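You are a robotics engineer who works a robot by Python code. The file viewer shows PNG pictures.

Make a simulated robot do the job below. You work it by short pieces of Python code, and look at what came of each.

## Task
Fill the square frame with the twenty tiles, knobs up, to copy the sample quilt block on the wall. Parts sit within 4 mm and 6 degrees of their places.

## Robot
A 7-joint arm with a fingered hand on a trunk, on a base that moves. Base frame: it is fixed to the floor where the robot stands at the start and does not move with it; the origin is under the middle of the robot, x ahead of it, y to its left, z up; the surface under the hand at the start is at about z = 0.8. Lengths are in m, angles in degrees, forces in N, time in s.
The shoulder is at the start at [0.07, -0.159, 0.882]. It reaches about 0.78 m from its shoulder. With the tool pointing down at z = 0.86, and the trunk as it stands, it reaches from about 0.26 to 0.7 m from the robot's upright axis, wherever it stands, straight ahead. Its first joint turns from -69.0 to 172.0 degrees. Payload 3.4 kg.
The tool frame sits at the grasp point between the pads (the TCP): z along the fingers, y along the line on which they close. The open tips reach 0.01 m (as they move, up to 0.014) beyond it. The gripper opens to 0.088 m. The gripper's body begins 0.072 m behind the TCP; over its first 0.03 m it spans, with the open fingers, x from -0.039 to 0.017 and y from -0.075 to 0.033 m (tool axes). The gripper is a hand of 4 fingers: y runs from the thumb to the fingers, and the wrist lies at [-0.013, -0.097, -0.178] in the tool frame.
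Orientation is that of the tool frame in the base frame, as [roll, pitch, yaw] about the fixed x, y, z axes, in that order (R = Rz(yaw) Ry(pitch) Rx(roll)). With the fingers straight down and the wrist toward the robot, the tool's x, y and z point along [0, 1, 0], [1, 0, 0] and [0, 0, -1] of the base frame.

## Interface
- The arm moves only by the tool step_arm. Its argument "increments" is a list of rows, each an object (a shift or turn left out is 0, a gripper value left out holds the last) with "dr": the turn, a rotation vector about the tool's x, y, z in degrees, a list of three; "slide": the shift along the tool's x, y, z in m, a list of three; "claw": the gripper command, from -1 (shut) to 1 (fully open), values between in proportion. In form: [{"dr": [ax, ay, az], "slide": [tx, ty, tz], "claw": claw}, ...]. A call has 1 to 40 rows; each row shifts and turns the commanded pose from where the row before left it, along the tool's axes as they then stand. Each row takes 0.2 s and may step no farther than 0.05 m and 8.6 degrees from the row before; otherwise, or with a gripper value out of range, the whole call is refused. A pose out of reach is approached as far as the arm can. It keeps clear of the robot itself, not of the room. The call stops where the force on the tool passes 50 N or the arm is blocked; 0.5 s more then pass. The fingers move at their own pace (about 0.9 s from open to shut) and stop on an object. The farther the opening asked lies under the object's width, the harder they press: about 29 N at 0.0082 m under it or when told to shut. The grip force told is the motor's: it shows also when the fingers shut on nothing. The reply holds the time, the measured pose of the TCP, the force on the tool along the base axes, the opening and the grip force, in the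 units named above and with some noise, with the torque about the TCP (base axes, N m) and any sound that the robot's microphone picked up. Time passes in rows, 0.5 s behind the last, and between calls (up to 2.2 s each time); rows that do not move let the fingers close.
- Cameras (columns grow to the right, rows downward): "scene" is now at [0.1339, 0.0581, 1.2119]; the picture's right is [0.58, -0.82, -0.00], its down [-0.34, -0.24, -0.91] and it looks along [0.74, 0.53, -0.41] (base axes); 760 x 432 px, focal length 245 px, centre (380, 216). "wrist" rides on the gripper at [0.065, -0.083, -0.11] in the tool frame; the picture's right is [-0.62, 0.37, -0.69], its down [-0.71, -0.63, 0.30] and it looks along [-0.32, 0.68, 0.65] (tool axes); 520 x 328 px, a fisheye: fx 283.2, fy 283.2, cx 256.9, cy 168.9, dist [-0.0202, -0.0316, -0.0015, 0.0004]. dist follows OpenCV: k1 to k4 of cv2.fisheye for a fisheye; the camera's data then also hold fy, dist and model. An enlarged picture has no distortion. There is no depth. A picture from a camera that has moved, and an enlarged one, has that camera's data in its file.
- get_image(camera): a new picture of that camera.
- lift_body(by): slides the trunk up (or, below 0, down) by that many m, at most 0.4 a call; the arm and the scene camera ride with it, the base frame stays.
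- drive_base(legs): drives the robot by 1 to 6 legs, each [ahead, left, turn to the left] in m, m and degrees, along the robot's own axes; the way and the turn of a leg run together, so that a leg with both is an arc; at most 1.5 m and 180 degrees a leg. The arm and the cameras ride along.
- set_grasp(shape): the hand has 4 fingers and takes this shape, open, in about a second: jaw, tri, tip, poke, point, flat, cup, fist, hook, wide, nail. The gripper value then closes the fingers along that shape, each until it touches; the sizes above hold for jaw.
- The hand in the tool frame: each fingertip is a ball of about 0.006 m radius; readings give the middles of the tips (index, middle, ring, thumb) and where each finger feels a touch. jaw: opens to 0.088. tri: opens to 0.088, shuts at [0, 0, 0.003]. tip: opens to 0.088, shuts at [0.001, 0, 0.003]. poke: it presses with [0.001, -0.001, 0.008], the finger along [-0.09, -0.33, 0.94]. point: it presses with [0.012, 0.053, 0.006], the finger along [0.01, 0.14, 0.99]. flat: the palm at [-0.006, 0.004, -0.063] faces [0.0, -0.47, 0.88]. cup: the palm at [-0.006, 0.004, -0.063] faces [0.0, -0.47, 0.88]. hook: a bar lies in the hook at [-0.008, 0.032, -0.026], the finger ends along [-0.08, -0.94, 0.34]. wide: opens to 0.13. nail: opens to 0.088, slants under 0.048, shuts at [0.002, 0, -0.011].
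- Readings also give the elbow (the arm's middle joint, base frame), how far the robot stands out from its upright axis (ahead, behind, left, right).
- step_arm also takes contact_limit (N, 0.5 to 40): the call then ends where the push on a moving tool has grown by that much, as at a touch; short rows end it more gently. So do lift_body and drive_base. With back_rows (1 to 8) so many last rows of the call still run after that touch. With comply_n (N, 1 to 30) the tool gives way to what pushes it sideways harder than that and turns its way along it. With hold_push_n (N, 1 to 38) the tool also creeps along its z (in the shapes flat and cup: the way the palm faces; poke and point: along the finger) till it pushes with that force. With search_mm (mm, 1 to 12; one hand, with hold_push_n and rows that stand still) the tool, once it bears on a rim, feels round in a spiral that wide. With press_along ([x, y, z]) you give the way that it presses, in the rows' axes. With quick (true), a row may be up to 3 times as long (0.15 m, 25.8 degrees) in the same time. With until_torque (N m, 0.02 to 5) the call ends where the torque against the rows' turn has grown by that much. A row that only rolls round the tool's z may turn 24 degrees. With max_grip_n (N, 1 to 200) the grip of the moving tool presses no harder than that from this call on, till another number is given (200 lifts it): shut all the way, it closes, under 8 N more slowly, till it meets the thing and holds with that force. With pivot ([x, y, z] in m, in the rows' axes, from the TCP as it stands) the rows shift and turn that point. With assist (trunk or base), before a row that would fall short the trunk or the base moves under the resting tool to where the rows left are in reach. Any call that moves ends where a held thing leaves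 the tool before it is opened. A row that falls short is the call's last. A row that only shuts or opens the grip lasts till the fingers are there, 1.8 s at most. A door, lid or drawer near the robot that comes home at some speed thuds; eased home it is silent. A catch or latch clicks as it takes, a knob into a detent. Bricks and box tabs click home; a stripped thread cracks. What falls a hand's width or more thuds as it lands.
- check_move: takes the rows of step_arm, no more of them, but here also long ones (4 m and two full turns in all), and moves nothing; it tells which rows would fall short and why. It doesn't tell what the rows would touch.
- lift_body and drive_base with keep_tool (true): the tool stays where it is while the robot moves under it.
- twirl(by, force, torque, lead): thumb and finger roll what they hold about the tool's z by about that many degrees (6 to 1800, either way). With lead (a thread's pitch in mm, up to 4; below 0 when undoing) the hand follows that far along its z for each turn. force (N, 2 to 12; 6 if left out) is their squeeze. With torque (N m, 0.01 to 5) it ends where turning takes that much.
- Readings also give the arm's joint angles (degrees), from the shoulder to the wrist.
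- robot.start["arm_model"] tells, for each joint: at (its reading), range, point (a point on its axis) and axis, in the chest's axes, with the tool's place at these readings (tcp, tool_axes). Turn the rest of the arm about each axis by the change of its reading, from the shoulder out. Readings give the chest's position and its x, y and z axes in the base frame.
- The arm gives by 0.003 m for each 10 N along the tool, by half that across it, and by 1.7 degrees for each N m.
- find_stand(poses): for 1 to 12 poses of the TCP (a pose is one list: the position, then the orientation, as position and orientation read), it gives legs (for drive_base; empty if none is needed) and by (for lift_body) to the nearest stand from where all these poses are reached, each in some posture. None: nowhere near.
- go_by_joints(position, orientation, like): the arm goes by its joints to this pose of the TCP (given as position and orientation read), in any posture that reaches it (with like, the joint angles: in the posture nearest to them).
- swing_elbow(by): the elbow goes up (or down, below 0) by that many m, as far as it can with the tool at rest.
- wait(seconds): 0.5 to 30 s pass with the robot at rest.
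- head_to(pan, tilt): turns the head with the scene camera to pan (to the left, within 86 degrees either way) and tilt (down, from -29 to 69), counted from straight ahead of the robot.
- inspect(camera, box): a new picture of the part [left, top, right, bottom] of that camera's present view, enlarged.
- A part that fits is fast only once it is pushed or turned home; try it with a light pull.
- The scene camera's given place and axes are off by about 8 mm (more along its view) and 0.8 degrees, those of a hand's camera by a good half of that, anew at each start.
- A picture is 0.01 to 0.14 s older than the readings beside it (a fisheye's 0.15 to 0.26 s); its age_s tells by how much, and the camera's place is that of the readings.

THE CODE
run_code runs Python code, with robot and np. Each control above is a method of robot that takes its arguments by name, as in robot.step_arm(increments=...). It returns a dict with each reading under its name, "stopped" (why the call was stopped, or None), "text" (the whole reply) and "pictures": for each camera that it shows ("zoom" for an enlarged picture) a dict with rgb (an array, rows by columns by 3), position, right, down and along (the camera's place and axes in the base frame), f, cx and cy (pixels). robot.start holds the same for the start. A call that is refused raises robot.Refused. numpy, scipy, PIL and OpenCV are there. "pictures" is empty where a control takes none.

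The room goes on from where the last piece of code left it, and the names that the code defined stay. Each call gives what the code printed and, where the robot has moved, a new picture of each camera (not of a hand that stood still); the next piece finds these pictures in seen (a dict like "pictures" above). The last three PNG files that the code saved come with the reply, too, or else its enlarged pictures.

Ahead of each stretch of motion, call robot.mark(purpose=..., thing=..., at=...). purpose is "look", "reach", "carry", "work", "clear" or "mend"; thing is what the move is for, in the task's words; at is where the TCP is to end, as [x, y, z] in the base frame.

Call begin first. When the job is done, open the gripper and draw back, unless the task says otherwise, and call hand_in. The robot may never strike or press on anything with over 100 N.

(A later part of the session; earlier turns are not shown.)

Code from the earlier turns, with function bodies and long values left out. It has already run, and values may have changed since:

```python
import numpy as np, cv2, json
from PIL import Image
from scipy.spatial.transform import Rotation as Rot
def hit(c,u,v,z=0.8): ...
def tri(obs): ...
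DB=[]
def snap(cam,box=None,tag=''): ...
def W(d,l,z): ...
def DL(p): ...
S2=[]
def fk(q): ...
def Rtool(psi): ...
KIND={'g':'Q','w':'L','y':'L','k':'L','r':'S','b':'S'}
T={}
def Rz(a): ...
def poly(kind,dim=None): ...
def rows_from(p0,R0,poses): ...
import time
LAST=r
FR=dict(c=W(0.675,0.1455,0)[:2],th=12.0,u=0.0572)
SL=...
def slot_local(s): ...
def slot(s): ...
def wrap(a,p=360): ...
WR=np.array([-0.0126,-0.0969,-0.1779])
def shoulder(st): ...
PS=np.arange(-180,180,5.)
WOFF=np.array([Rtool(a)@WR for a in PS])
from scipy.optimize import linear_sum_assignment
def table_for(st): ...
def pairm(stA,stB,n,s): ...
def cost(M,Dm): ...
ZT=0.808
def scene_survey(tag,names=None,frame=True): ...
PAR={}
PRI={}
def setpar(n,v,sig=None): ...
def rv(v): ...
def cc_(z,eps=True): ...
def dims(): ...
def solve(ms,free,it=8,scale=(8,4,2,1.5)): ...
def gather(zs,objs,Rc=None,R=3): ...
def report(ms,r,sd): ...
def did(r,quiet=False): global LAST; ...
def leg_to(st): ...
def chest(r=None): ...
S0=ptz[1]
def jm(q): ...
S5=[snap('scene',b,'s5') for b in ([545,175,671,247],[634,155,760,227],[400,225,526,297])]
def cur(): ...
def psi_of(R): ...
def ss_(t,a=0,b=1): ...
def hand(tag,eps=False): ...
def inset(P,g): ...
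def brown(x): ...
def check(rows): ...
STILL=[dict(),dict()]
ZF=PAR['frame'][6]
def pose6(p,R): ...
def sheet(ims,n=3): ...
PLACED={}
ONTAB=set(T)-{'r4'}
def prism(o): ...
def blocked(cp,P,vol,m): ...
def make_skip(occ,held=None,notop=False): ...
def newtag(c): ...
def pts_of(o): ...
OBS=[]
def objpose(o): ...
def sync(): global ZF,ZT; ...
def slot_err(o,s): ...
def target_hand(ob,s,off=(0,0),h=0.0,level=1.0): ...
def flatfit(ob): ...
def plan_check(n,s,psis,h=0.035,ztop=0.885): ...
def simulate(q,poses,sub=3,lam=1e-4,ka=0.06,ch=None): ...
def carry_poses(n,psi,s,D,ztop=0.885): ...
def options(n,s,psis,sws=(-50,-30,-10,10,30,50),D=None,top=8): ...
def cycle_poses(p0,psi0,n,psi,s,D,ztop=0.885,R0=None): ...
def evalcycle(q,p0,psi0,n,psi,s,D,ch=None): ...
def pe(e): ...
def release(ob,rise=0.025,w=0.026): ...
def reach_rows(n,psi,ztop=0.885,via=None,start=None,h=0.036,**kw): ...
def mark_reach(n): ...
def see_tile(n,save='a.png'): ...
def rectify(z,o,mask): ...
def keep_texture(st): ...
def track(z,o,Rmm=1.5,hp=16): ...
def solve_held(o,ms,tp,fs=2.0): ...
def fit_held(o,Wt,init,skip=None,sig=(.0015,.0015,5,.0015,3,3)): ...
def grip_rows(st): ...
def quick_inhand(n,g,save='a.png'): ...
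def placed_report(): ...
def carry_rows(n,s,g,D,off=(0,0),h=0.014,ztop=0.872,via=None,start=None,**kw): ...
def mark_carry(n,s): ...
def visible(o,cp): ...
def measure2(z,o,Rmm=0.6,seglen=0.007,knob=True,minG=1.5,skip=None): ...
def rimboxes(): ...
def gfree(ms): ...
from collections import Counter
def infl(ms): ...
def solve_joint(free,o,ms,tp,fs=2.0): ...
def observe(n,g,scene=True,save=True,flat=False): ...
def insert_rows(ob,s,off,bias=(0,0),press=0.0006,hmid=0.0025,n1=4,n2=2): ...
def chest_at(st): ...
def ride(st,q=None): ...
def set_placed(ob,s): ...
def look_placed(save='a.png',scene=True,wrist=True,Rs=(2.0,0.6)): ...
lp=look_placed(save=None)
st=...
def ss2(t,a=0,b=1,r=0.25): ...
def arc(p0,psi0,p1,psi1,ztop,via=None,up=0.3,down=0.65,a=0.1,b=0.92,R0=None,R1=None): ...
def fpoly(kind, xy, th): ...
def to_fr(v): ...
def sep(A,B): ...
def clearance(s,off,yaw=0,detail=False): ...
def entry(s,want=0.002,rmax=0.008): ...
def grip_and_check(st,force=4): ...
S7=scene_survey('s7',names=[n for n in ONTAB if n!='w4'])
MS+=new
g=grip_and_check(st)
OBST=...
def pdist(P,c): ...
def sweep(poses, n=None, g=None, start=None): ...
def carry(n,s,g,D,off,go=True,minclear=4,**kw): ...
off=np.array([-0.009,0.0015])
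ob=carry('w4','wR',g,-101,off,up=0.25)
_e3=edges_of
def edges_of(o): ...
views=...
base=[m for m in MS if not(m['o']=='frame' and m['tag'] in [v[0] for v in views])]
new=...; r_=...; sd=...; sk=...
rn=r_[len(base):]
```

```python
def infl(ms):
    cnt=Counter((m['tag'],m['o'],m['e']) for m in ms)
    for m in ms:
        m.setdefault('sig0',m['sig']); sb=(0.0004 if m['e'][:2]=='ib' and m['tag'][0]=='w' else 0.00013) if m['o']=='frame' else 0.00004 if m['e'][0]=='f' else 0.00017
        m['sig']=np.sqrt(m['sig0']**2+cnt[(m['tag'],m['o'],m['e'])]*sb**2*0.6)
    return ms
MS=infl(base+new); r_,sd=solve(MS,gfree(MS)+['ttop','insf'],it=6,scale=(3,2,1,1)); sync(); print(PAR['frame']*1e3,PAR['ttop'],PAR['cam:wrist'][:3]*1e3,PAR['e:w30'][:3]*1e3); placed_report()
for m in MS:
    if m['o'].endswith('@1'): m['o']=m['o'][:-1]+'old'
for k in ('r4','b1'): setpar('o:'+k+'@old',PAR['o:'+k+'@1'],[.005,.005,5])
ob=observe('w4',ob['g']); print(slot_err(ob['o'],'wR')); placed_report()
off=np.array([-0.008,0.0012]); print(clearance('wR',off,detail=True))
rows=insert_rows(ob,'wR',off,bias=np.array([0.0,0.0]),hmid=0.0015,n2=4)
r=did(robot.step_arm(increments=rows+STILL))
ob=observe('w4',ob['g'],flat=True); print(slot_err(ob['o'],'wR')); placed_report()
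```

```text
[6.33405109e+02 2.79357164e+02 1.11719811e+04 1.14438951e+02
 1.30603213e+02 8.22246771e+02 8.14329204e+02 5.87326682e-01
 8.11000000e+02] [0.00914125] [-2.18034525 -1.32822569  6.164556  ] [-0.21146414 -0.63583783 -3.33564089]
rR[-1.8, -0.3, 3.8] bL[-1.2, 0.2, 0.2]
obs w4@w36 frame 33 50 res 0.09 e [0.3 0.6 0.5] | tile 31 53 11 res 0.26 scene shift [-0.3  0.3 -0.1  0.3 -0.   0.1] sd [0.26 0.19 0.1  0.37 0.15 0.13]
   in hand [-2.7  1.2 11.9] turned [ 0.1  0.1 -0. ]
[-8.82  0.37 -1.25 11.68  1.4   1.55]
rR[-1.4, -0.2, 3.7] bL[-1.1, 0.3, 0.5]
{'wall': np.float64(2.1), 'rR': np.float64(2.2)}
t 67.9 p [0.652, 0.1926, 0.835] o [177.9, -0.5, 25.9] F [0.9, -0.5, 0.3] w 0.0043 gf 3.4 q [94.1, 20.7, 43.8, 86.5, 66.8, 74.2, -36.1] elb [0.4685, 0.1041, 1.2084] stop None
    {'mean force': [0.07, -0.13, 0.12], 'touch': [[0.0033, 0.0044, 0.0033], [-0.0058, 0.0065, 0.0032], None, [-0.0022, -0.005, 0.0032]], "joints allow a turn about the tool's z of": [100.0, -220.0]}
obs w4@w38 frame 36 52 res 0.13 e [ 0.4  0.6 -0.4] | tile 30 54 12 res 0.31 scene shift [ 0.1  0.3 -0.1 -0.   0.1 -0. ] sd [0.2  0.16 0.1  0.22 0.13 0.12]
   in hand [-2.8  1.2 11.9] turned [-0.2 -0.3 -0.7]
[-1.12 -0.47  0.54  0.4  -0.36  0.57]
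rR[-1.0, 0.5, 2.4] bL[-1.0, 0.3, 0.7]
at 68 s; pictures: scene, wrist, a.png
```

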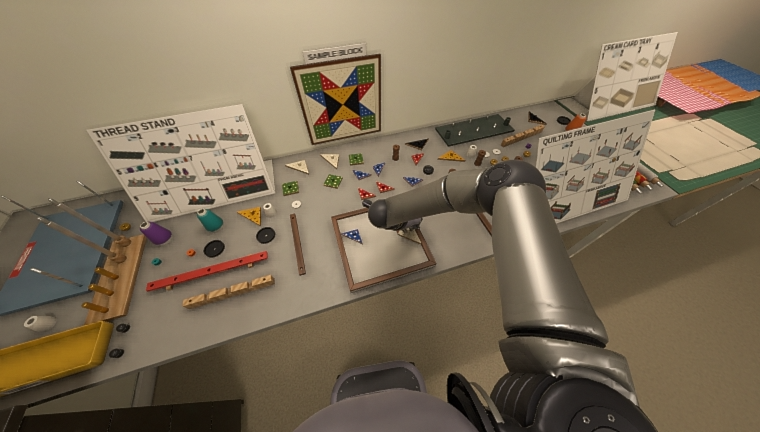

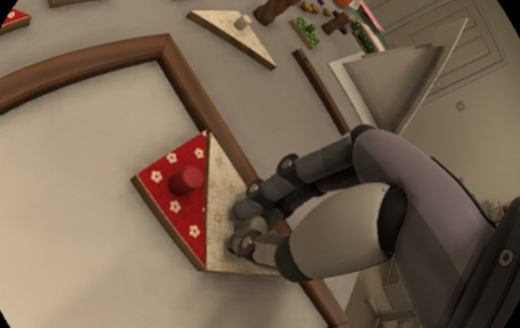

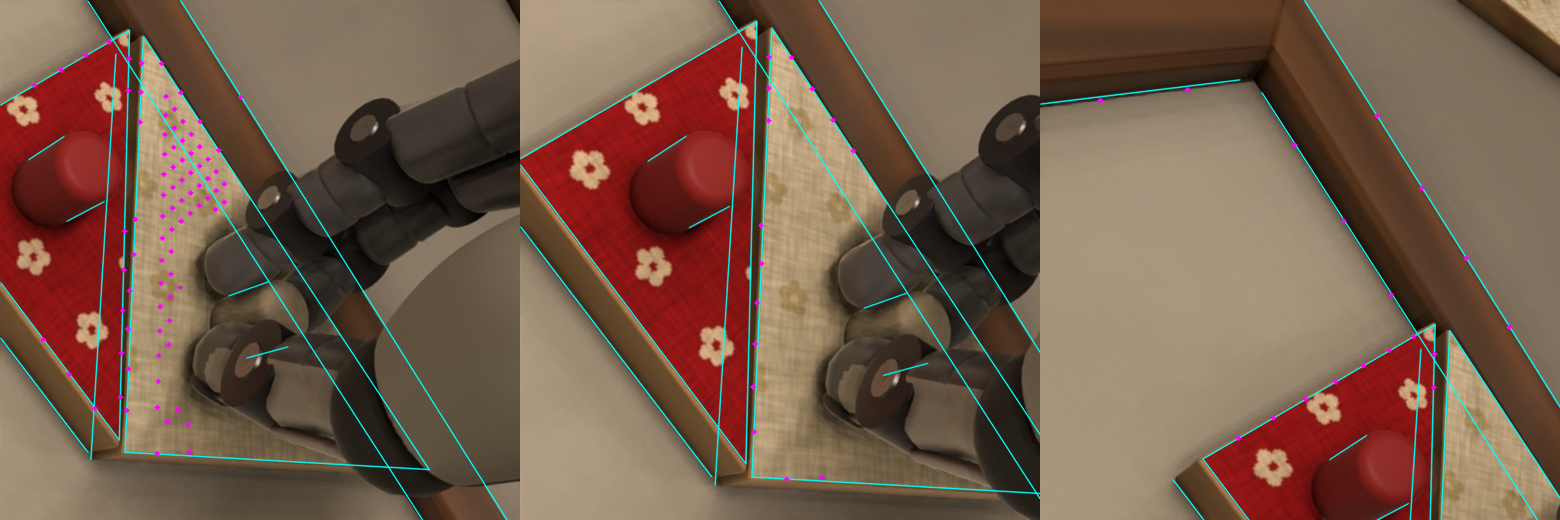

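```python
def nudge_rows(ob,s,bias=(0,0),press=0.0006):
    H=hand(ob['tw'],True); p1,R1=target_hand(ob,s,bias,-press,level=0.0); return rows_from(*H,[(p1,R1)])
r=did(robot.step_arm(increments=nudge_rows(ob,'wR',(0.0002,-0.0001))+STILL))
ob=observe('w4',ob['g'],flat=True); print(slot_err(ob['o'],'wR')); placed_report()
ns=[n for n in T if n in ONTAB]; ss=[s for s in SL if s not in PLACED.values() and s!='wR']; print(ns,ss)
def margin(st,xy,z0,z1):
    S=shoulder(st); w=np.r_[xy,0]+WOFF
    lo=np.linalg.norm(w+[0,0,z1]-S,axis=1); hi=np.linalg.norm(w+[0,0,z0]-S,axis=1)
    m=np.minimum(lo-0.275,(0.572-hi)*1.3)
    Rb=Rz(12+st[2]); wl=(w-W(st[0],st[1],0))@Rb
    m=np.minimum(m,np.maximum(wl[:,0]-0.17,-0.2-wl[:,1]))
    az=np.degrees(np.arctan2(*(xy-S[:2])[::-1])); rel=wrap(PS-az)
    m=np.minimum(m,np.minimum(140-rel,rel+130)*0.001)
    azw=wrap(np.degrees(np.arctan2(w[:,1]-S[1],w[:,0]-S[0]))-12-st[2])
    return np.minimum(m,np.minimum(azw+85,68-azw)*0.0015)
As=[(d,l,h) for d in (0.30,0.34,0.38,0.42,0.46) for l in np.arange(-0.2,0.17,0.04) for h in (0,15,30)]
Bs=[(d,l,h) for d in (0.38,0.41,0.44,0.47) for l in np.arange(0.36,0.63,0.04) for h in (-20,-10,0,15)]
CA={a:cost(*table_for(a)) for a in As}; CB={a:cost(*table_for(a)) for a in Bs}
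ik2=ns.index('k2'); res=[]
for a in As:
    for b in Bs:
        C=np.minimum(CA[a],CB[b]); C[ik2]=[0 if s[0]=='k' else 100 for s in ss]; i,j=linear_sum_assignment(C); res.append((C[i,j].sum(),a,b))
res.sort(key=lambda x:x[0])
for sc,a,b in res[:3]:
    Cs=np.array([CA[a],CB[b]]); C=Cs.min(0); C[ik2]=[0 if s[0]=='k' else 100 for s in ss]; I,J=linear_sum_assignment(C); print(round(sc,2),np.round(a,2),np.round(b,2))
    for k,st_ in enumerate((a,b)): print('   ','AB'[k],[(ns[i],ss[j])+tuple(int(x) for x in np.array(pairm(st_,st_,ns[i],ss[j]))*[1000,1,1]) for i,j in zip(I,J) if Cs[:,i,j].argmin()==k])
```

```text
t 68.6 p [0.653, 0.1932, 0.8346] o [177.7, -0.9, 25.3] F [0.1, -0.5, 0.6] w 0.0043 gf 2.9 q [93.8, 20.3, 43.9, 86.0, 66.8, 74.3, -35.5] elb [0.4708, 0.1069, 1.208] stop None
    {'mean force': [-0.06, -0.08, -0.22], 'touch': [[0.0023, 0.0042, 0.0026], [-0.0061, 0.0058, 0.003], None, [-0.0023, -0.004, 0.0031]], "joints allow a turn about the tool's z of": [90.0, -220.0]}
obs w4@w40 frame 37 51 res 0.19 e [ 1.1 -0.3 -0.2] | tile 31 54 12 res 0.25 scene shift [ 0.6 -0.5  0.1 -0.2  0.1  0.1] sd [0.2  0.15 0.1  0.2  0.13 0.11]
   in hand [-2.7  1.  11.6] turned [ 0.2  0.5 -0.8]
[ 0.45  0.6   0.91 -0.1  -0.12  0.02]
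rR[-0.2, 0.8, 1.2] bL[-1.0, 0.4, 0.7]
['w1', 'w2', 'g3', 'g1', 'g2', 'b2', 'b3', 'r1', 'r2', 'b4', 'r3', 'k1', 'y2', 'w3', 'g4', 'y1', 'k2'] ['gTL', 'gTR', 'gBR', 'gBL', 'wT', 'wB', 'wL', 'rT', 'rB', 'rL', 'bT', 'bR', 'bB', 'yT', 'yB', 'kL', 'kR']
2.74 [ 0.38 -0.08 30.  ] [  0.47   0.48 -10.  ]
    A [('b2', 'bT', 87, 35, 80), ('b3', 'bB', 38, 100, -6), ('r1', 'rT', 78, 115, 2), ('r2', 'rL', 57, 65, 90), ('r3', 'rB', 30, -80, -87), ('k1', 'kL', 68, 40, 91), ('y2', 'yB', 49, 90, 24), ('w3', 'wL', 43, 120, -45), ('g4', 'gBL', 47, -90, -100), ('k2', 'kR', -196, -40, -6)]
    B [('w1', 'wB', 16, 25, 42), ('w2', 'wT', 31, -5, -115), ('g3', 'gTR', 42, -15, 8), ('g1', 'gTL', 53, 80, 1), ('g2', 'gBR', 35, -90, -57), ('b4', 'bR', 33, -110, -17), ('y1', 'yT', 37, 10, -132)]
2.81 [ 0.42 -0.08 30.  ] [  0.47   0.52 -10.  ]
    A [('g3', 'gTL', 44, 40, 8), ('b2', 'bT', 78, 50, 80), ('b3', 'bB', 35, 120, -6), ('r1', 'rT', 72, 120, 2), ('r2', 'rL', 49, 70, 90), ('r3', 'rB', 33, -75, -87), ('k1', 'kL', 61, 60, 91), ('y2', 'yB', 40, 100, 24), ('w3', 'wL', 38, 130, -45), ('g4', 'gBL', 39, -100, -100), ('k2', 'kR', -162, -45, -6)]
    B [('w1', 'wT', 34, 20, -137), ('w2', 'wB', 15, 0, 64), ('g1', 'gTR', 61, -35, 1), ('g2', 'gBR', 48, -80, -57), ('b4', 'bR', 35, -95, -17), ('y1', 'yT', 48, 15, -132)]
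2.83 [ 0.38 -0.08 30.  ] [  0.47   0.52 -10.  ]
    A [('b2', 'bT', 87, 35, 80), ('b3', 'bB', 38, 100, -6), ('r1', 'rT', 78, 115, 2), ('r2', 'rL', 57, 65, 90), ('r3', 'rB', 30, -80, -87), ('k1', 'kL', 68, 40, 91), ('y2', 'yB', 49, 90, 24), ('w3', 'wL', 43, 120, -45), ('g4', 'gBL', 47, -90, -100), ('k2', 'kR', -196, -40, -6)]
    B [('w1', 'wT', 34, 20, -137), ('w2', 'wB', 15, 0, 64), ('g3', 'gTR', 24, -20, 8), ('g1', 'gTL', 60, 65, 1), ('g2', 'gBR', 48, -80, -57), ('b4', 'bR', 35, -95, -17), ('y1', 'yT', 48, 15, -132)]
at 69 s; pictures: scene, wrist, a.png
```

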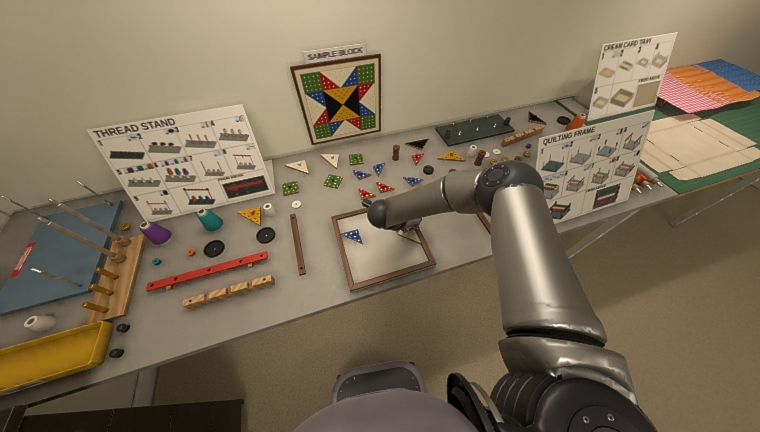

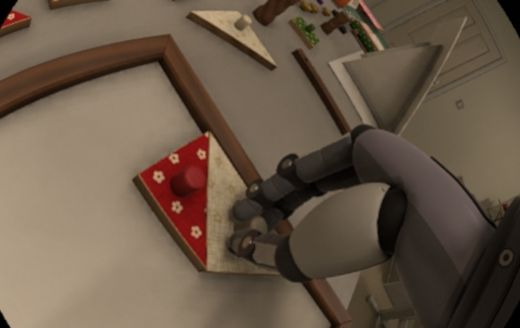

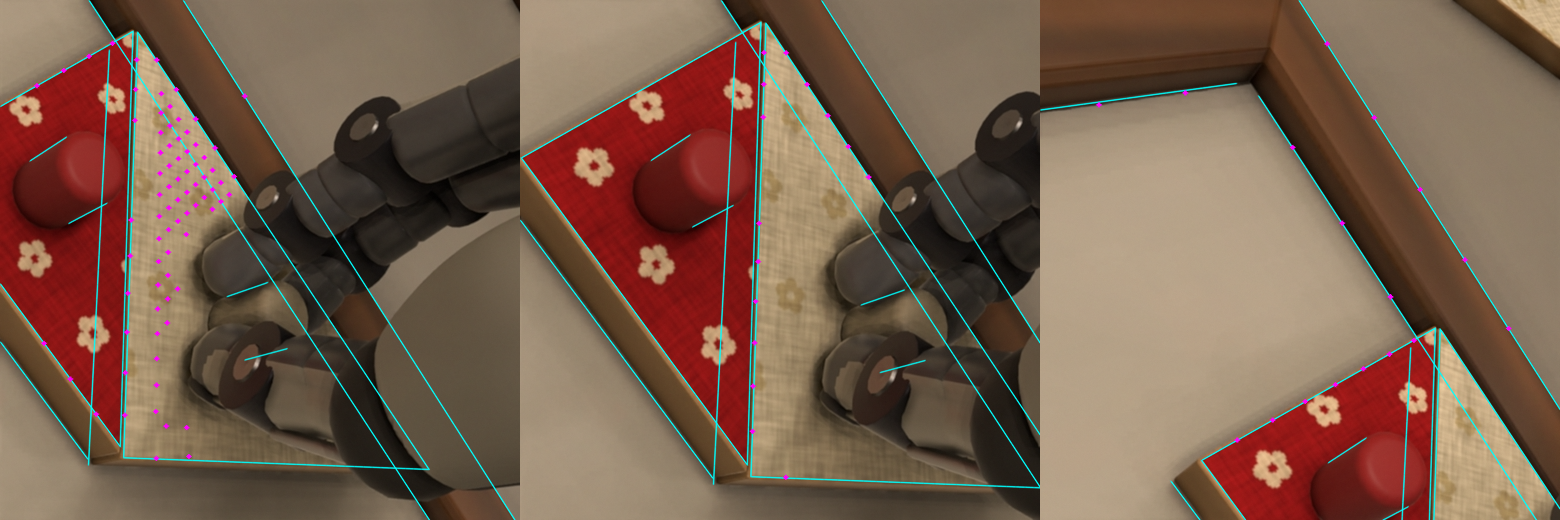

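```python
ph,Rh=cur(); cp,cR=chest(); S=cp+cR@S0
for psi,az in ((-10,-20),(-60,-50)):
    poses=[(ph+[0,0,0.04],Rh)]; ds=np.arange(0.40,0.18,-0.015)
    for d in ds: poses.append((np.r_[S[:2]+d*np.array([np.cos(np.radians(az)),np.sin(np.radians(az))]),0.87],Rtool(psi)))
    print(check(rows_from(ph,Rh,poses))[:230]); print([(i+1,round(np.linalg.norm(p+R@WR-S),3)) for i,(p,R) in enumerate(poses)][1:])
c=cc_(snap('scene',None,newtag('s'))); print('leg',DL(hit(c,146,366,0.0)),DL(hit(c,140,425,0.0)),'dresser',DL(hit(c,242,402,0.0)),DL(hit(c,10,405,0.93)))
```

```text
would fall short: row 12, 13, 14, 15, 16 (row 12: joint 4 at its end (1 is at the shoulder); short by 0.011 m and 0.0 degrees; the last pose is in reach with the trunk moved by -0.4 m; with assist the robot looks for a place from 
[(2, np.float64(0.349)), (3, np.float64(0.336)), (4, np.float64(0.323)), (5, np.float64(0.31)), (6, np.float64(0.297)), (7, np.float64(0.285)), (8, np.float64(0.273)), (9, np.float64(0.261)), (10, np.float64(0.25)), (11, np.float64(0.239)), (12, np.float64(0.228)), (13, np.float64(0.218)), (14, np.float64(0.209)), (15, np.float64(0.2)), (16, np.float64(0.192))]
would fall short: row 12, 13, 14, 15, 16 (row 12: joint 4 at its end (1 is at the shoulder); short by 0.017 m and 0.0 degrees; no clear posture reaches the last pose from here; it does with the base 0.0 m ahead and 0.1 to the left
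[(2, np.float64(0.344)), (3, np.float64(0.331)), (4, np.float64(0.318)), (5, np.float64(0.305)), (6, np.float64(0.292)), (7, np.float64(0.28)), (8, np.float64(0.268)), (9, np.float64(0.256)), (10, np.float64(0.245)), (11, np.float64(0.234)), (12, np.float64(0.223)), (13, np.float64(0.214)), (14, np.float64(0.204)), (15, np.float64(0.196)), (16, np.float64(0.188))]
leg [0.79808552 1.38948001] [0.54353071 1.3693452 ] dresser [0.48038326 0.91845628] [0.50821307 0.90857373]
at 69 s; pictures: scene, wrist
```

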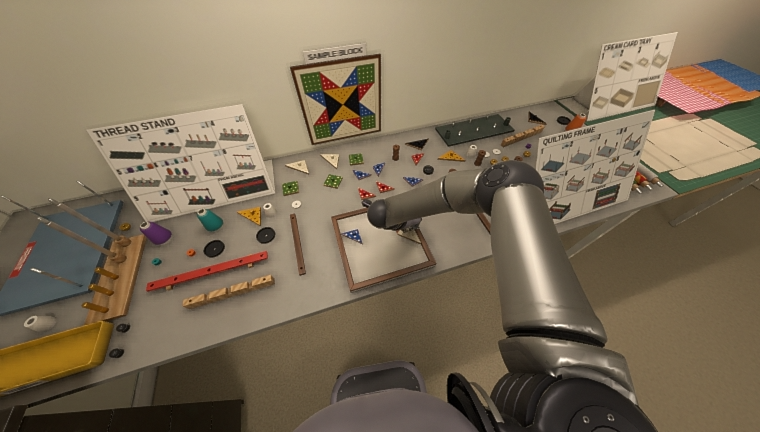

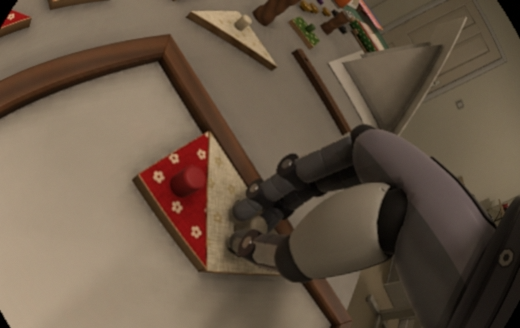

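```python
cn=c; c2c=cc_(S2[0]); c2c.update(f=245.2,cx=380.,cy=216.); c5c=cc_(S5[0]); c5c.update(f=245.2,cx=380.,cy=216.)
def D3(P): return np.r_[DL(P),P[2]].round(3)
Q_={}
for nm,pts in dict(left=[[(cn,87,128),(c2c,231,48),(c5c,265,76)],[(cn,246,103),(c2c,326,56),(c5c,383,85)],[(cn,274,194),(c2c,325,136),(c5c,378,172)],[(cn,146,222),(c2c,238,124),(c5c,272,163)]],
    right=[[(cn,538,139),(c2c,564,150),(c5c,715,214)],[(cn,656,109),(c2c,754,207)],[(cn,632,197),(c2c,693,286)],[(cn,530,231),(c2c,523,255),(c5c,650,319)]],
    board=[[(cn,291,66),(c2c,371,35),(c5c,436,60)],[(cn,381,53),(c2c,454,41),(c5c,535,66)],[(cn,381,131),(c2c,438,121),(c5c,503,147)],[(cn,310,144),(c2c,373,113),(c5c,424,139)]]).items():
    Q_[nm]=[]
    for o in pts:
        P,e=tri(o); Q_[nm].append(P); print(nm,D3(P),np.abs(e).max())
for nm,o in dict(spool1=[(cn,396,145),(c2c,439.5,133)],spool2=[(cn,452,170),(c2c,477.5,170)],spool3=[(cn,484,151),(c2c,522,167)],cone1=[(cn,267,204.5),(c2c,312,141)],cone2=[(cn,474,146),(c2c,519,161.5)],teal=[(cn,202,211),(c2c,267.5,126)]).items():
    P,e=tri(o); print(nm,D3(P),np.abs(e).max())
z=snap('scene',[430,90,690,240],c['tag']); Image.fromarray(z['rgb']).resize((1520,864),Image.BICUBIC).save('a.png')
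```

```text
left [1.151 0.857 1.065] 0.9
left [1.124 0.431 1.073] 2.2
left [0.985 0.438 0.812] 1.4
left [0.991 0.859 0.811] 1.6
right [ 0.704 -0.323  1.063] 1.1
right [ 0.711 -0.806  1.006] 15.7
right [ 0.545 -0.731  0.825] 2.8
right [ 0.542 -0.309  0.834] 2.4
board [1.19  0.268 1.13 ] 1.7
board [ 1.188 -0.034  1.13 ] 0.4
board [ 1.146 -0.031  0.851] 2.4
board [1.193 0.271 0.826] 1.1
spool1 [ 1.031 -0.043  0.864] 0.4
spool2 [ 0.842 -0.187  0.858] 0.5
spool3 [ 0.877 -0.335  0.872] 1.4
cone1 [0.927 0.468 0.825] 0.5
cone2 [ 0.947 -0.347  0.84 ] 1.0
teal [0.92  0.646 0.875] 0.5
at 69 s; pictures: a.png
```

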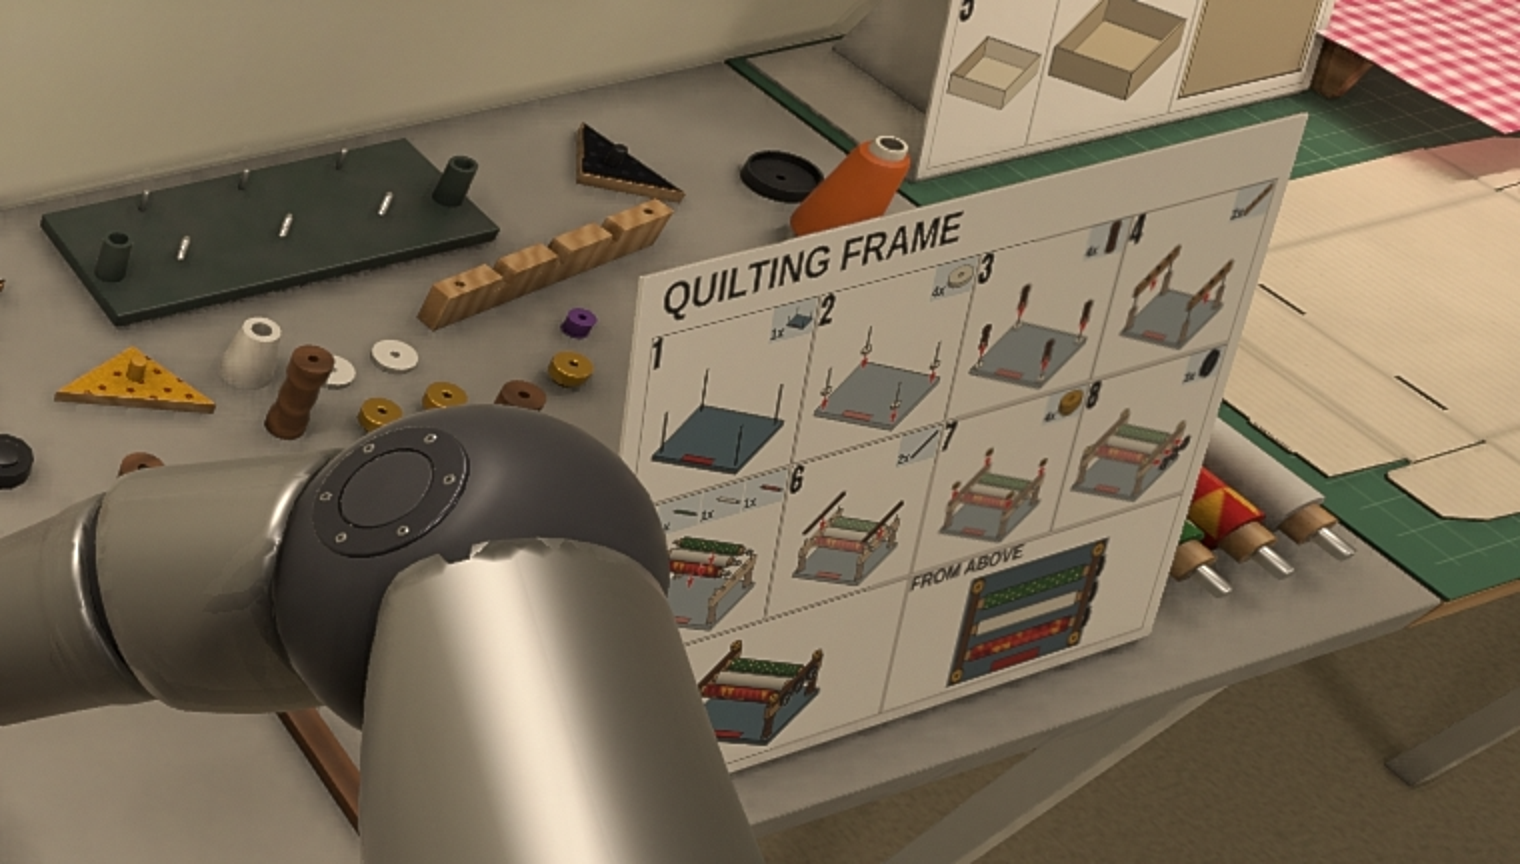

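```python
OBST[:]=[('spool1',W(1.025,-0.04,0)[:2],0.019,0.868),('spool2',W(0.838,-0.185,0)[:2],0.019,0.868),('spool3',W(0.885,-0.336,0)[:2],0.019,0.87),('cone1',W(0.902,0.465,0)[:2],0.02,0.843),('cone2',W(0.948,-0.345,0)[:2],0.02,0.843),('disc',W(0.915,-0.132,0)[:2],0.022,0.82),('teal',W(0.92,0.646,0)[:2],0.03,0.878)]
def quad(c0_,c1_,c3_):
    a,b,c=W(*c0_),W(*c1_),W(*c3_); u=b-a; v=c-a; lu=np.linalg.norm(u); u/=lu; v-=u*(v@u); lv=np.linalg.norm(v); return a,u,v/lv,lu,lv
CARDS=[quad((0.985,0.435,0.80),(0.99,0.865,0.80),(1.12,0.43,1.08)),quad((0.557,-0.312,0.80),(0.552,-0.76,0.80),(0.70,-0.315,1.078)),quad((1.17,-1.2,0.8),(1.18,1.2,0.8),(1.17,-1.2,1.6))]
HS=np.array([[0.07,-0.09,-0.12,0.032],[0.035,-0.08,-0.125,0.025],[-0.01,-0.015,-0.085,0.045],[-0.013,-0.064,-0.134,0.05],[-0.008,0.03,-0.045,0.03],[0,-0.03,-0.04,0.025],[0,0,0,0.025]])
def room_gap(q,ch,detail=False):
    cp,cR=ch; p,R,pts,_=fk(q); P=np.r_[HS[:,:3]@R.T+p,np.linspace(pts[5],pts[3],7),np.linspace(pts[3],pts[1],5)[1:]]@cR.T+cp
    rad=np.r_[HS[:,3],0.055,0.045,0.045,0.045,0.05,0.055,0.065,0.055,0.055,0.06,0.07]; best=(9,)
    for k,(a,u,v,lu,lv) in enumerate(CARDS):
        X=P-a; C=np.clip(X@u,0,lu)[:,None]*u+np.clip(X@v,0,lv)[:,None]*v; d=np.linalg.norm(X-C,axis=1)-rad; best=min(best,(d.min(),k,int(d.argmin())))
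    return best if detail else best[0]
def score(e,ch):
    Q=e['Q']; gap=min(room_gap(q,ch) for q in Q[::2]); e['gap']=gap; j=jm(Q)
    wl=np.array([fk(q)[2][5] for q in Q[::2]]); body=np.maximum(wl[:,0]-0.16,-0.17-wl[:,1]).min(); e['body']=body
    step=np.abs(np.diff(Q,axis=0)).max(); e['step']=step
    return e['trav']/100+max(0,25-j.min())*0.15+max(0,25-e['jend'])*0.15+max(0,e['q4'][1]-132)*0.3+max(0,25-Q[12,3])*0.3+max(0,e['err']*1e3-2)+max(0,0.03-gap)*300+max(0,0.03-body)*150+max(0,step-25)*0.05
def beam(seq,q,p,psi,ch,width=4,dpsi=15,verbose=True):
    B=[(0,[],np.array(q,float),p,psi)]; S=ch[0]+ch[1]@S0
    for n,s in seq:
        nb=[]; D0=wrap(slot(s)[2]-T[n][2],90 if n[0]=='g' else 360); Ds=[D0,D0-90*np.sign(D0)] if n[0]=='g' else [D0]
        for sc,hist,q,p,ps in B:
            for D in Ds:
                for psi in np.arange(-135,166,dpsi):
                    dist=[np.linalg.norm(np.r_[xy,z]+Rtool(a)@WR-S) for xy,z,a in ((T[n][:2],ZT+0.012,psi),(T[n][:2],0.87,psi),(slot(s)[:2],ZF+0.012,psi+D),(slot(s)[:2],0.87,psi+D))]
                    if max(dist)>0.568 or min(dist)<0.25 or abs(psi-ps)>170: continue
                    e=evalcycle(q,p,ps,n,psi,s,D,ch=ch); e['sc']=score(e,ch); nb.append((sc+e['sc'],hist+[e],e['Q'][-1],e['P'][-1][0],psi+D))
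        nb.sort(key=lambda x:x[0]); B=nb[:width]
        if not B: print('no way for',n,s); return None
    if verbose:
        print('total',round(B[0][0],1))
        for e in B[0][1]: print('  %.1f gap %d body %d step %d'%(e['sc'],e['gap']*1e3,e['body']*1e3,e['step']),end=' '); pe(e)
    return B[0]
def cycle_poses(p0,psi0,n,psi,s,D,ztop=0.872,R0=None):
    f1=arc(p0,psi0,np.r_[T[n][:2],ZT+0.035],psi,ztop,R0=R0); return [f1(x) for x in np.linspace(0,1,13)[1:]]+carry_poses(n,psi,s,D,ztop)
qup=simulate(LAST['joint angles'],[(ph+[0,0,0.04],Rh)])[-1]; t0=time.time()
for stB in ((0.47,0.50,-10),):
    p,R=ride(stB,qup); print(DL(p),psi_of(R))
    for seq in ([('g2','gTR'),('g1','gTL'),('w2','wT'),('b2','bT'),('r1','rT'),('y1','yT'),('w1','wB')],):
        b=beam(seq,qup,p,psi_of(R),chest_at(stB),width=3)
print(time.time()-t0)
```

```text
[0.96026032 0.25502743] -64.78297033874904
total 61.0
  2.2 gap 66 body 240 step 4 g2 gTR psi -60 D -57 jm 32 36 q4 [ 79. 105.] err 0 trav 219 [92, 23, 43, 79, 66, 67, -46] [104, 61, 32, 101, 74, 79, -17]
  5.9 gap 25 body 191 step 8 g1 gTL psi -15 D -89 jm 26 29 q4 [ 87. 121.] err 0 trav 450 [93, 11, 44, 87, 50, 55, -60] [96, 42, 42, 118, 75, 86, 5]
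  7.8 gap 25 body 191 step 14 w2 wT psi -30 D -115 jm 25 30 q4 [ 39. 120.] err 0 trav 649 [80, 14, 51, 39, 74, 42, -98] [95, 54, 45, 98, 94, 85, 9]
  6.2 gap 142 body 230 step 16 b2 bT psi 0 D 81 jm 25 32 q4 [ 82. 106.] err 0 trav 616 [98, 46, 32, 82, 41, 16, -92] [126, 59, -10, 92, 10, -43, -140]
  3.0 gap 248 body 192 step 5 r1 rT psi 75 D 2 jm 33 35 q4 [ 75. 112.] err 0 trav 299 [105, 44, 10, 75, 21, -43, -129] [129, 58, -9, 109, 12, -26, -137]
  9.3 gap 35 body 93 step 13 y1 yT psi 60 D -132 jm 24 27 q4 [ 96. 141.] err 0 trav 637 [92, 12, 46, 96, 36, 20, -109] [85, 79, 48, 133, 30, 88, -33]
  26.6 gap 10 body 101 step 37 w1 wB psi 30 D 42 jm 0 0 q4 [ 48. 136.] err 3 trav 1040 [75, 18, 70, 48, 90, 26, -172] [161, 63, -61, 118, 25, -31, -171]
23.514602661132812
at 69 s; pictures: none, as the robot has not moved
```

```python
set_placed(ob,'wR')
r=did(robot.step_arm(increments=release(ob,rise=0.042)))
mark_reach('g2')
r=did(robot.drive_base(legs=[leg_to((0.47,0.50,-10))])); print(r['robot x, y, heading'],DL(np.array(r['robot x, y, heading'])),DL(np.array(r['position'])),r['stands out'])
r=did(robot.head_to(pan=-50,tilt=62))
lp=look_placed(wrist=False)
```

```text
t 70.7 p [0.6518, 0.1943, 0.8763] o [177.8, -0.9, 25.3] F [-0.4, -0.4, -0.3] w 0.0251 gf 0.0 q [100.0, 22.8, 44.9, 91.6, 69.4, 77.2, -37.0] elb [0.4677, 0.0942, 1.2375] stop None
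    {"joints allow a turn about the tool's z of": [240.0, -250.0]}
t 73.4 p [0.8836, 0.4547, 0.8744] o [177.7, -0.9, 25.5] F [-0.3, 0.1, 0.2] w 0.0251 gf 0.1 q [100.0, 22.7, 44.9, 91.5, 69.4, 77.3, -37.1] elb [0.6959, 0.3557, 1.2381] stop None
[0.3525, 0.5961, 2.0] [0.46873319 0.50978491] [0.95882867 0.26105294] [0.561, 0.235, 0.254, 0.324]
t 74.9 p [0.8834, 0.4544, 0.8746] o [177.7, -0.9, 25.5] F [-0.4, -0.4, -0.4] w 0.0251 gf 0.1 q [100.0, 22.7, 44.9, 91.5, 69.4, 77.3, -37.1] elb [0.6959, 0.3557, 1.2381] stop None
rR[-0.2, 0.8, 1.2] bL[-1.0, 0.3, 0.6] wR[0.0, 1.0, 4.1]
   pts 0 42 {'rR': 0, 'bL': 46, 'wR': 15}
at 75 s; pictures: scene, wrist, a.png
```

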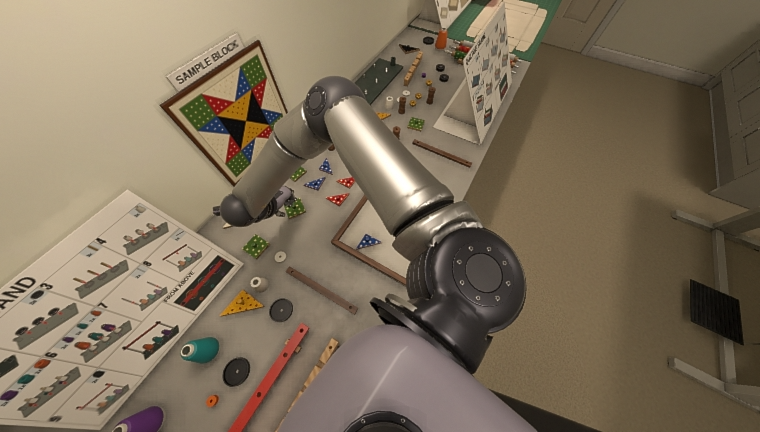

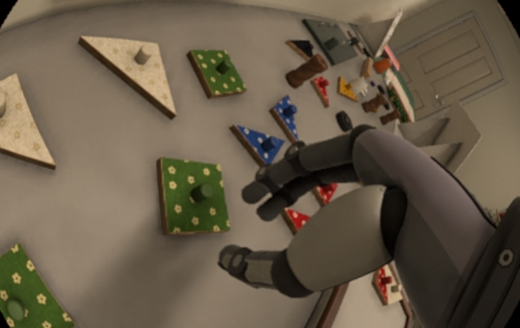

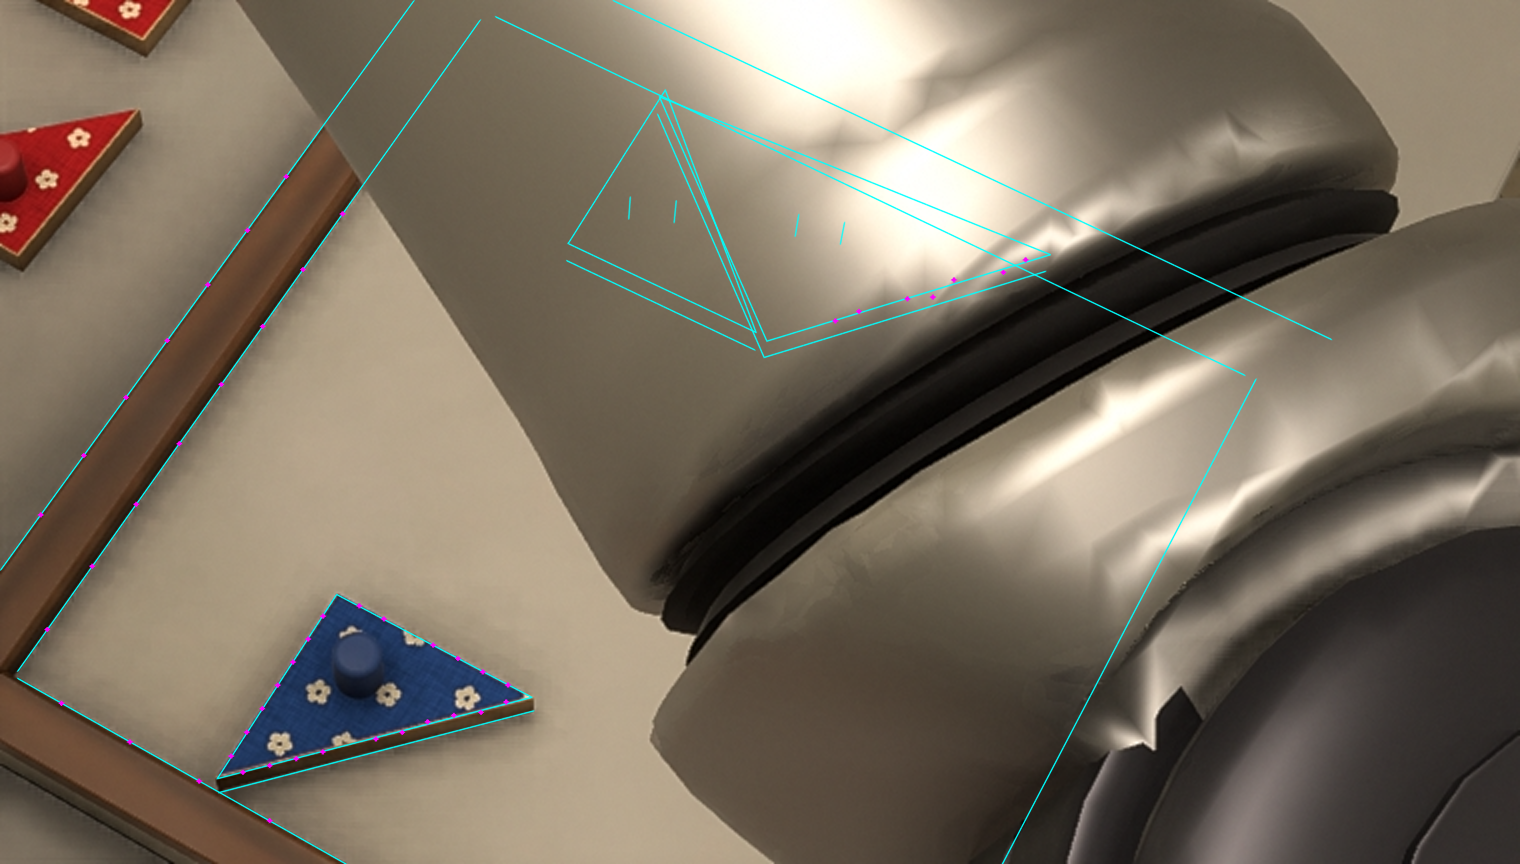

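```python
PAR['o:w4@1']=PAR['o:'+ob['o']][:3].copy()
def arm_spheres():
    cp,cR=chest(); p,R,pts,_=fk(LAST['joint angles'])
    P=np.r_[HS[:5,:3]@R.T+p,np.linspace(pts[5],pts[3],9),np.linspace(pts[3],pts[1],9)[1:],[pts[0],[0.04,0,0.0],[0.04,0.04,0.0],[0.04,-0.04,0.0]]]@cR.T+cp
    rad=np.r_[0.032,0.02,0.042,0.048,0.018,0.05,0.04,0.04,0.04,0.04,0.045,0.048,0.05,0.055,0.05,0.05,0.05,0.052,0.056,0.06,0.065,0.07,0.07,0.09,0.09,0.09]; return P,rad
_ms0=make_skip
def make_skip(occ,held=None):
    sk=_ms0(occ,held); P_,rad=arm_spheres()
    def skip(o,k,P,c):
        if c['cam']=='scene':
            cp=c['position']; d=P-cp; d/=np.linalg.norm(d); X=P_-cp; t=X@d
            if (np.linalg.norm(X-t[:,None]*d,axis=1)<rad+0.003).any(): return True
        return sk(o,k,P,c)
    return skip
def reach(n,psi,go=True,minclear=4,pre=None,**kw):
    rows,poses=reach_rows(n,psi,**kw); c_=check((pre or [])+rows); Q=simulate(LAST['joint angles'],poses); sw=sweep(poses[2:],n,None,start=poses[1]); ch=chest(); rg=min(room_gap(q,ch,True) for q in Q)
    print(len(rows),'rows;',c_[:200],'; gap',sw,'room',np.round(rg,3),'; sim',Q[-1].round(0),'jm',round(jm(Q).min()))
    if not(go and c_.startswith('every') and sw[0]>=minclear and rg[0]>0.008): print('NOT MOVED'); return None
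    mark_reach(n); r=did(robot.step_arm(increments=(pre or [])+rows+STILL)); return see_tile(n)
def carry(n,s,g,D,off,go=True,minclear=4,**kw):
    rows,poses=carry_rows(n,s,g,D,off=off,**kw); c_=check(rows); sw=sweep(poses,n,g); Q=simulate(LAST['joint angles'],poses); ch=chest(); rg=min(room_gap(q,ch,True) for q in Q)
    print(len(rows),'rows;',c_[:200],'; gap',sw,'room',np.round(rg,3),'; sim',Q[-1].round(0),'jm',round(jm(Q).min()))
    if not(go and c_.startswith('every') and sw[0]>=minclear and rg[0]>0.008): print('NOT MOVED'); return None
    mark_carry(n,s); r=did(robot.step_arm(increments=rows+STILL))
    ob=observe(n,g); print('slot error',slot_err(ob['o'],s)); placed_report(); return ob
ph,Rh=cur()
st=reach('g2',-60,ztop=ph[2],a=0.0,b=0.8,up=0.1,down=0.1)
```

```text
2 rows; every row is in reach ; gap (9000.0,) room [0.07 0.   0.  ] ; sim [ 95.  24.  43.  82.  67.  68. -47.] jm 43
t 75.9 p [0.9124, 0.4262, 0.8475] o [-179.8, -0.1, 30.1] F [-0.5, -0.2, -0.1] w 0.0251 gf 0.0 q [96.1, 24.3, 43.3, 82.6, 67.6, 68.2, -47.1] elb [0.6963, 0.3463, 1.2231] stop None
    {'mean force': [0.49, -0.31, -0.17], "joints allow a turn about the tool's z of": [70.0, -170.0]}
see g2 18 res 0.02 shift [ 0.2 -0.6 -0.   0.4] sd [0.04 0.1  0.11 0.16] in hand [-1.3  0.3 39.4]
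at 76 s; pictures: scene, wrist, a.png
```

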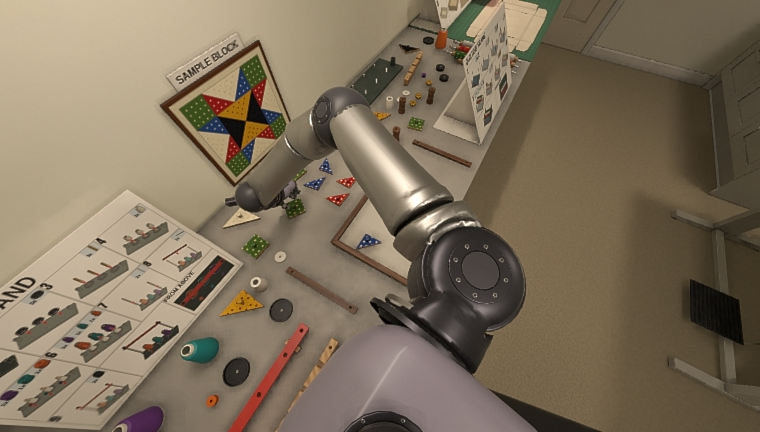

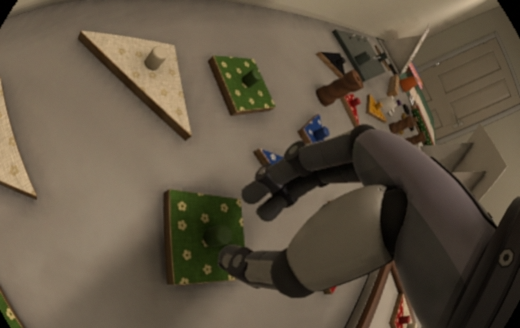

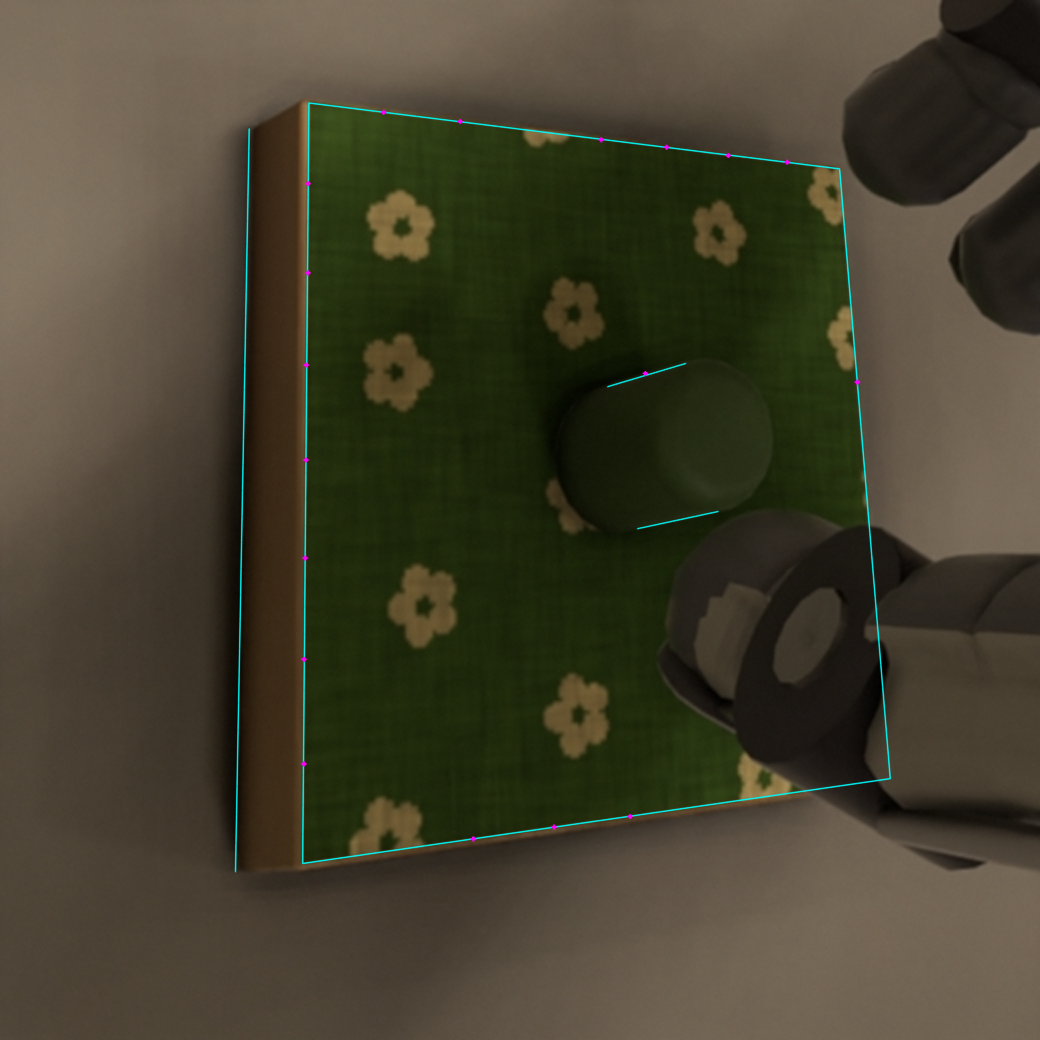

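```python
GK=np.array([-0.0018,0.0007,0.0115])
g=grip_and_check(st); off=entry('gTR')
ob=carry('g2','gTR',g,-57,off,up=0.25)
```

```text
t 78.6 p [0.9119, 0.427, 0.8192] o [179.9, 0.2, 29.9] F [0.0, 0.1, 0.6] w 0.0043 gf 3.8 q [91.8, 22.0, 42.7, 78.2, 66.9, 66.3, -46.4] elb [0.6981, 0.3604, 1.1975] stop None
    {'mean force': [-0.08, 0.01, 0.3], 'touch': [[0.0036, 0.0037, 0.0031], [-0.0049, 0.0057, 0.0033], None, [-0.0006, -0.0072, 0.004]], "joints allow a turn about the tool's z of": [60.0, -160.0]}
in hand [-1.1 -0.3 11.2] turn vs expected [-0.2  0.2  0.2] pts 16 65 res 0.22 sd [0.01 0.03 0.05 0.05 0.11 0.07]
entry gTR [0.5 0. ] {'wall': np.float64(0.4), 'rR': np.float64(0.9), 'wR': np.float64(1.4)} home {'wall': np.float64(0.9), 'rR': np.float64(0.4), 'wR': np.float64(0.9)}
12 rows; every row is in reach ; gap (np.float64(11.9), 11, 'tile', 'r4') room [0.073 0.    0.   ] ; sim [107.  62.  31. 101.  75.  80. -19.] jm 33
t 81.7 p [0.7345, 0.211, 0.851] o [-180.0, -0.3, -26.5] F [0.3, 0.6, -0.5] w 0.0043 gf 4.3 q [106.8, 61.7, 31.2, 101.5, 74.2, 80.0, -17.9] elb [0.584, 0.2, 1.2299] stop None
    {'mean force': [0.03, -0.05, -0.33], 'touch': [[0.0043, 0.0033, 0.0024], [-0.0049, 0.0047, 0.0025], None, [-0.0008, -0.0063, 0.0029]], "joints allow a turn about the tool's z of": [220.0, -120.0]}
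obs g2@w46 frame 4 31 res 0.32 e [-0.3  0.1  0.9] | tile 16 71 0 res 0.23 scene shift [ 0.1  0.2  0.   0.  -0.  -0. ] sd [0.7  0.79 0.13 0.51 0.14 0.14]
   in hand [-1.3  0.4 11.2] turned [-0.1  1.1  1.8]
slot error [-1.07  1.41 -1.66 14.59 -0.95 -1.19]
rR[-0.5, 0.5, 1.0] bL[-1.1, 0.3, 0.5] wR[0.7, 0.7, 1.0]
at 82 s; pictures: scene, wrist, b.png, a.png
```

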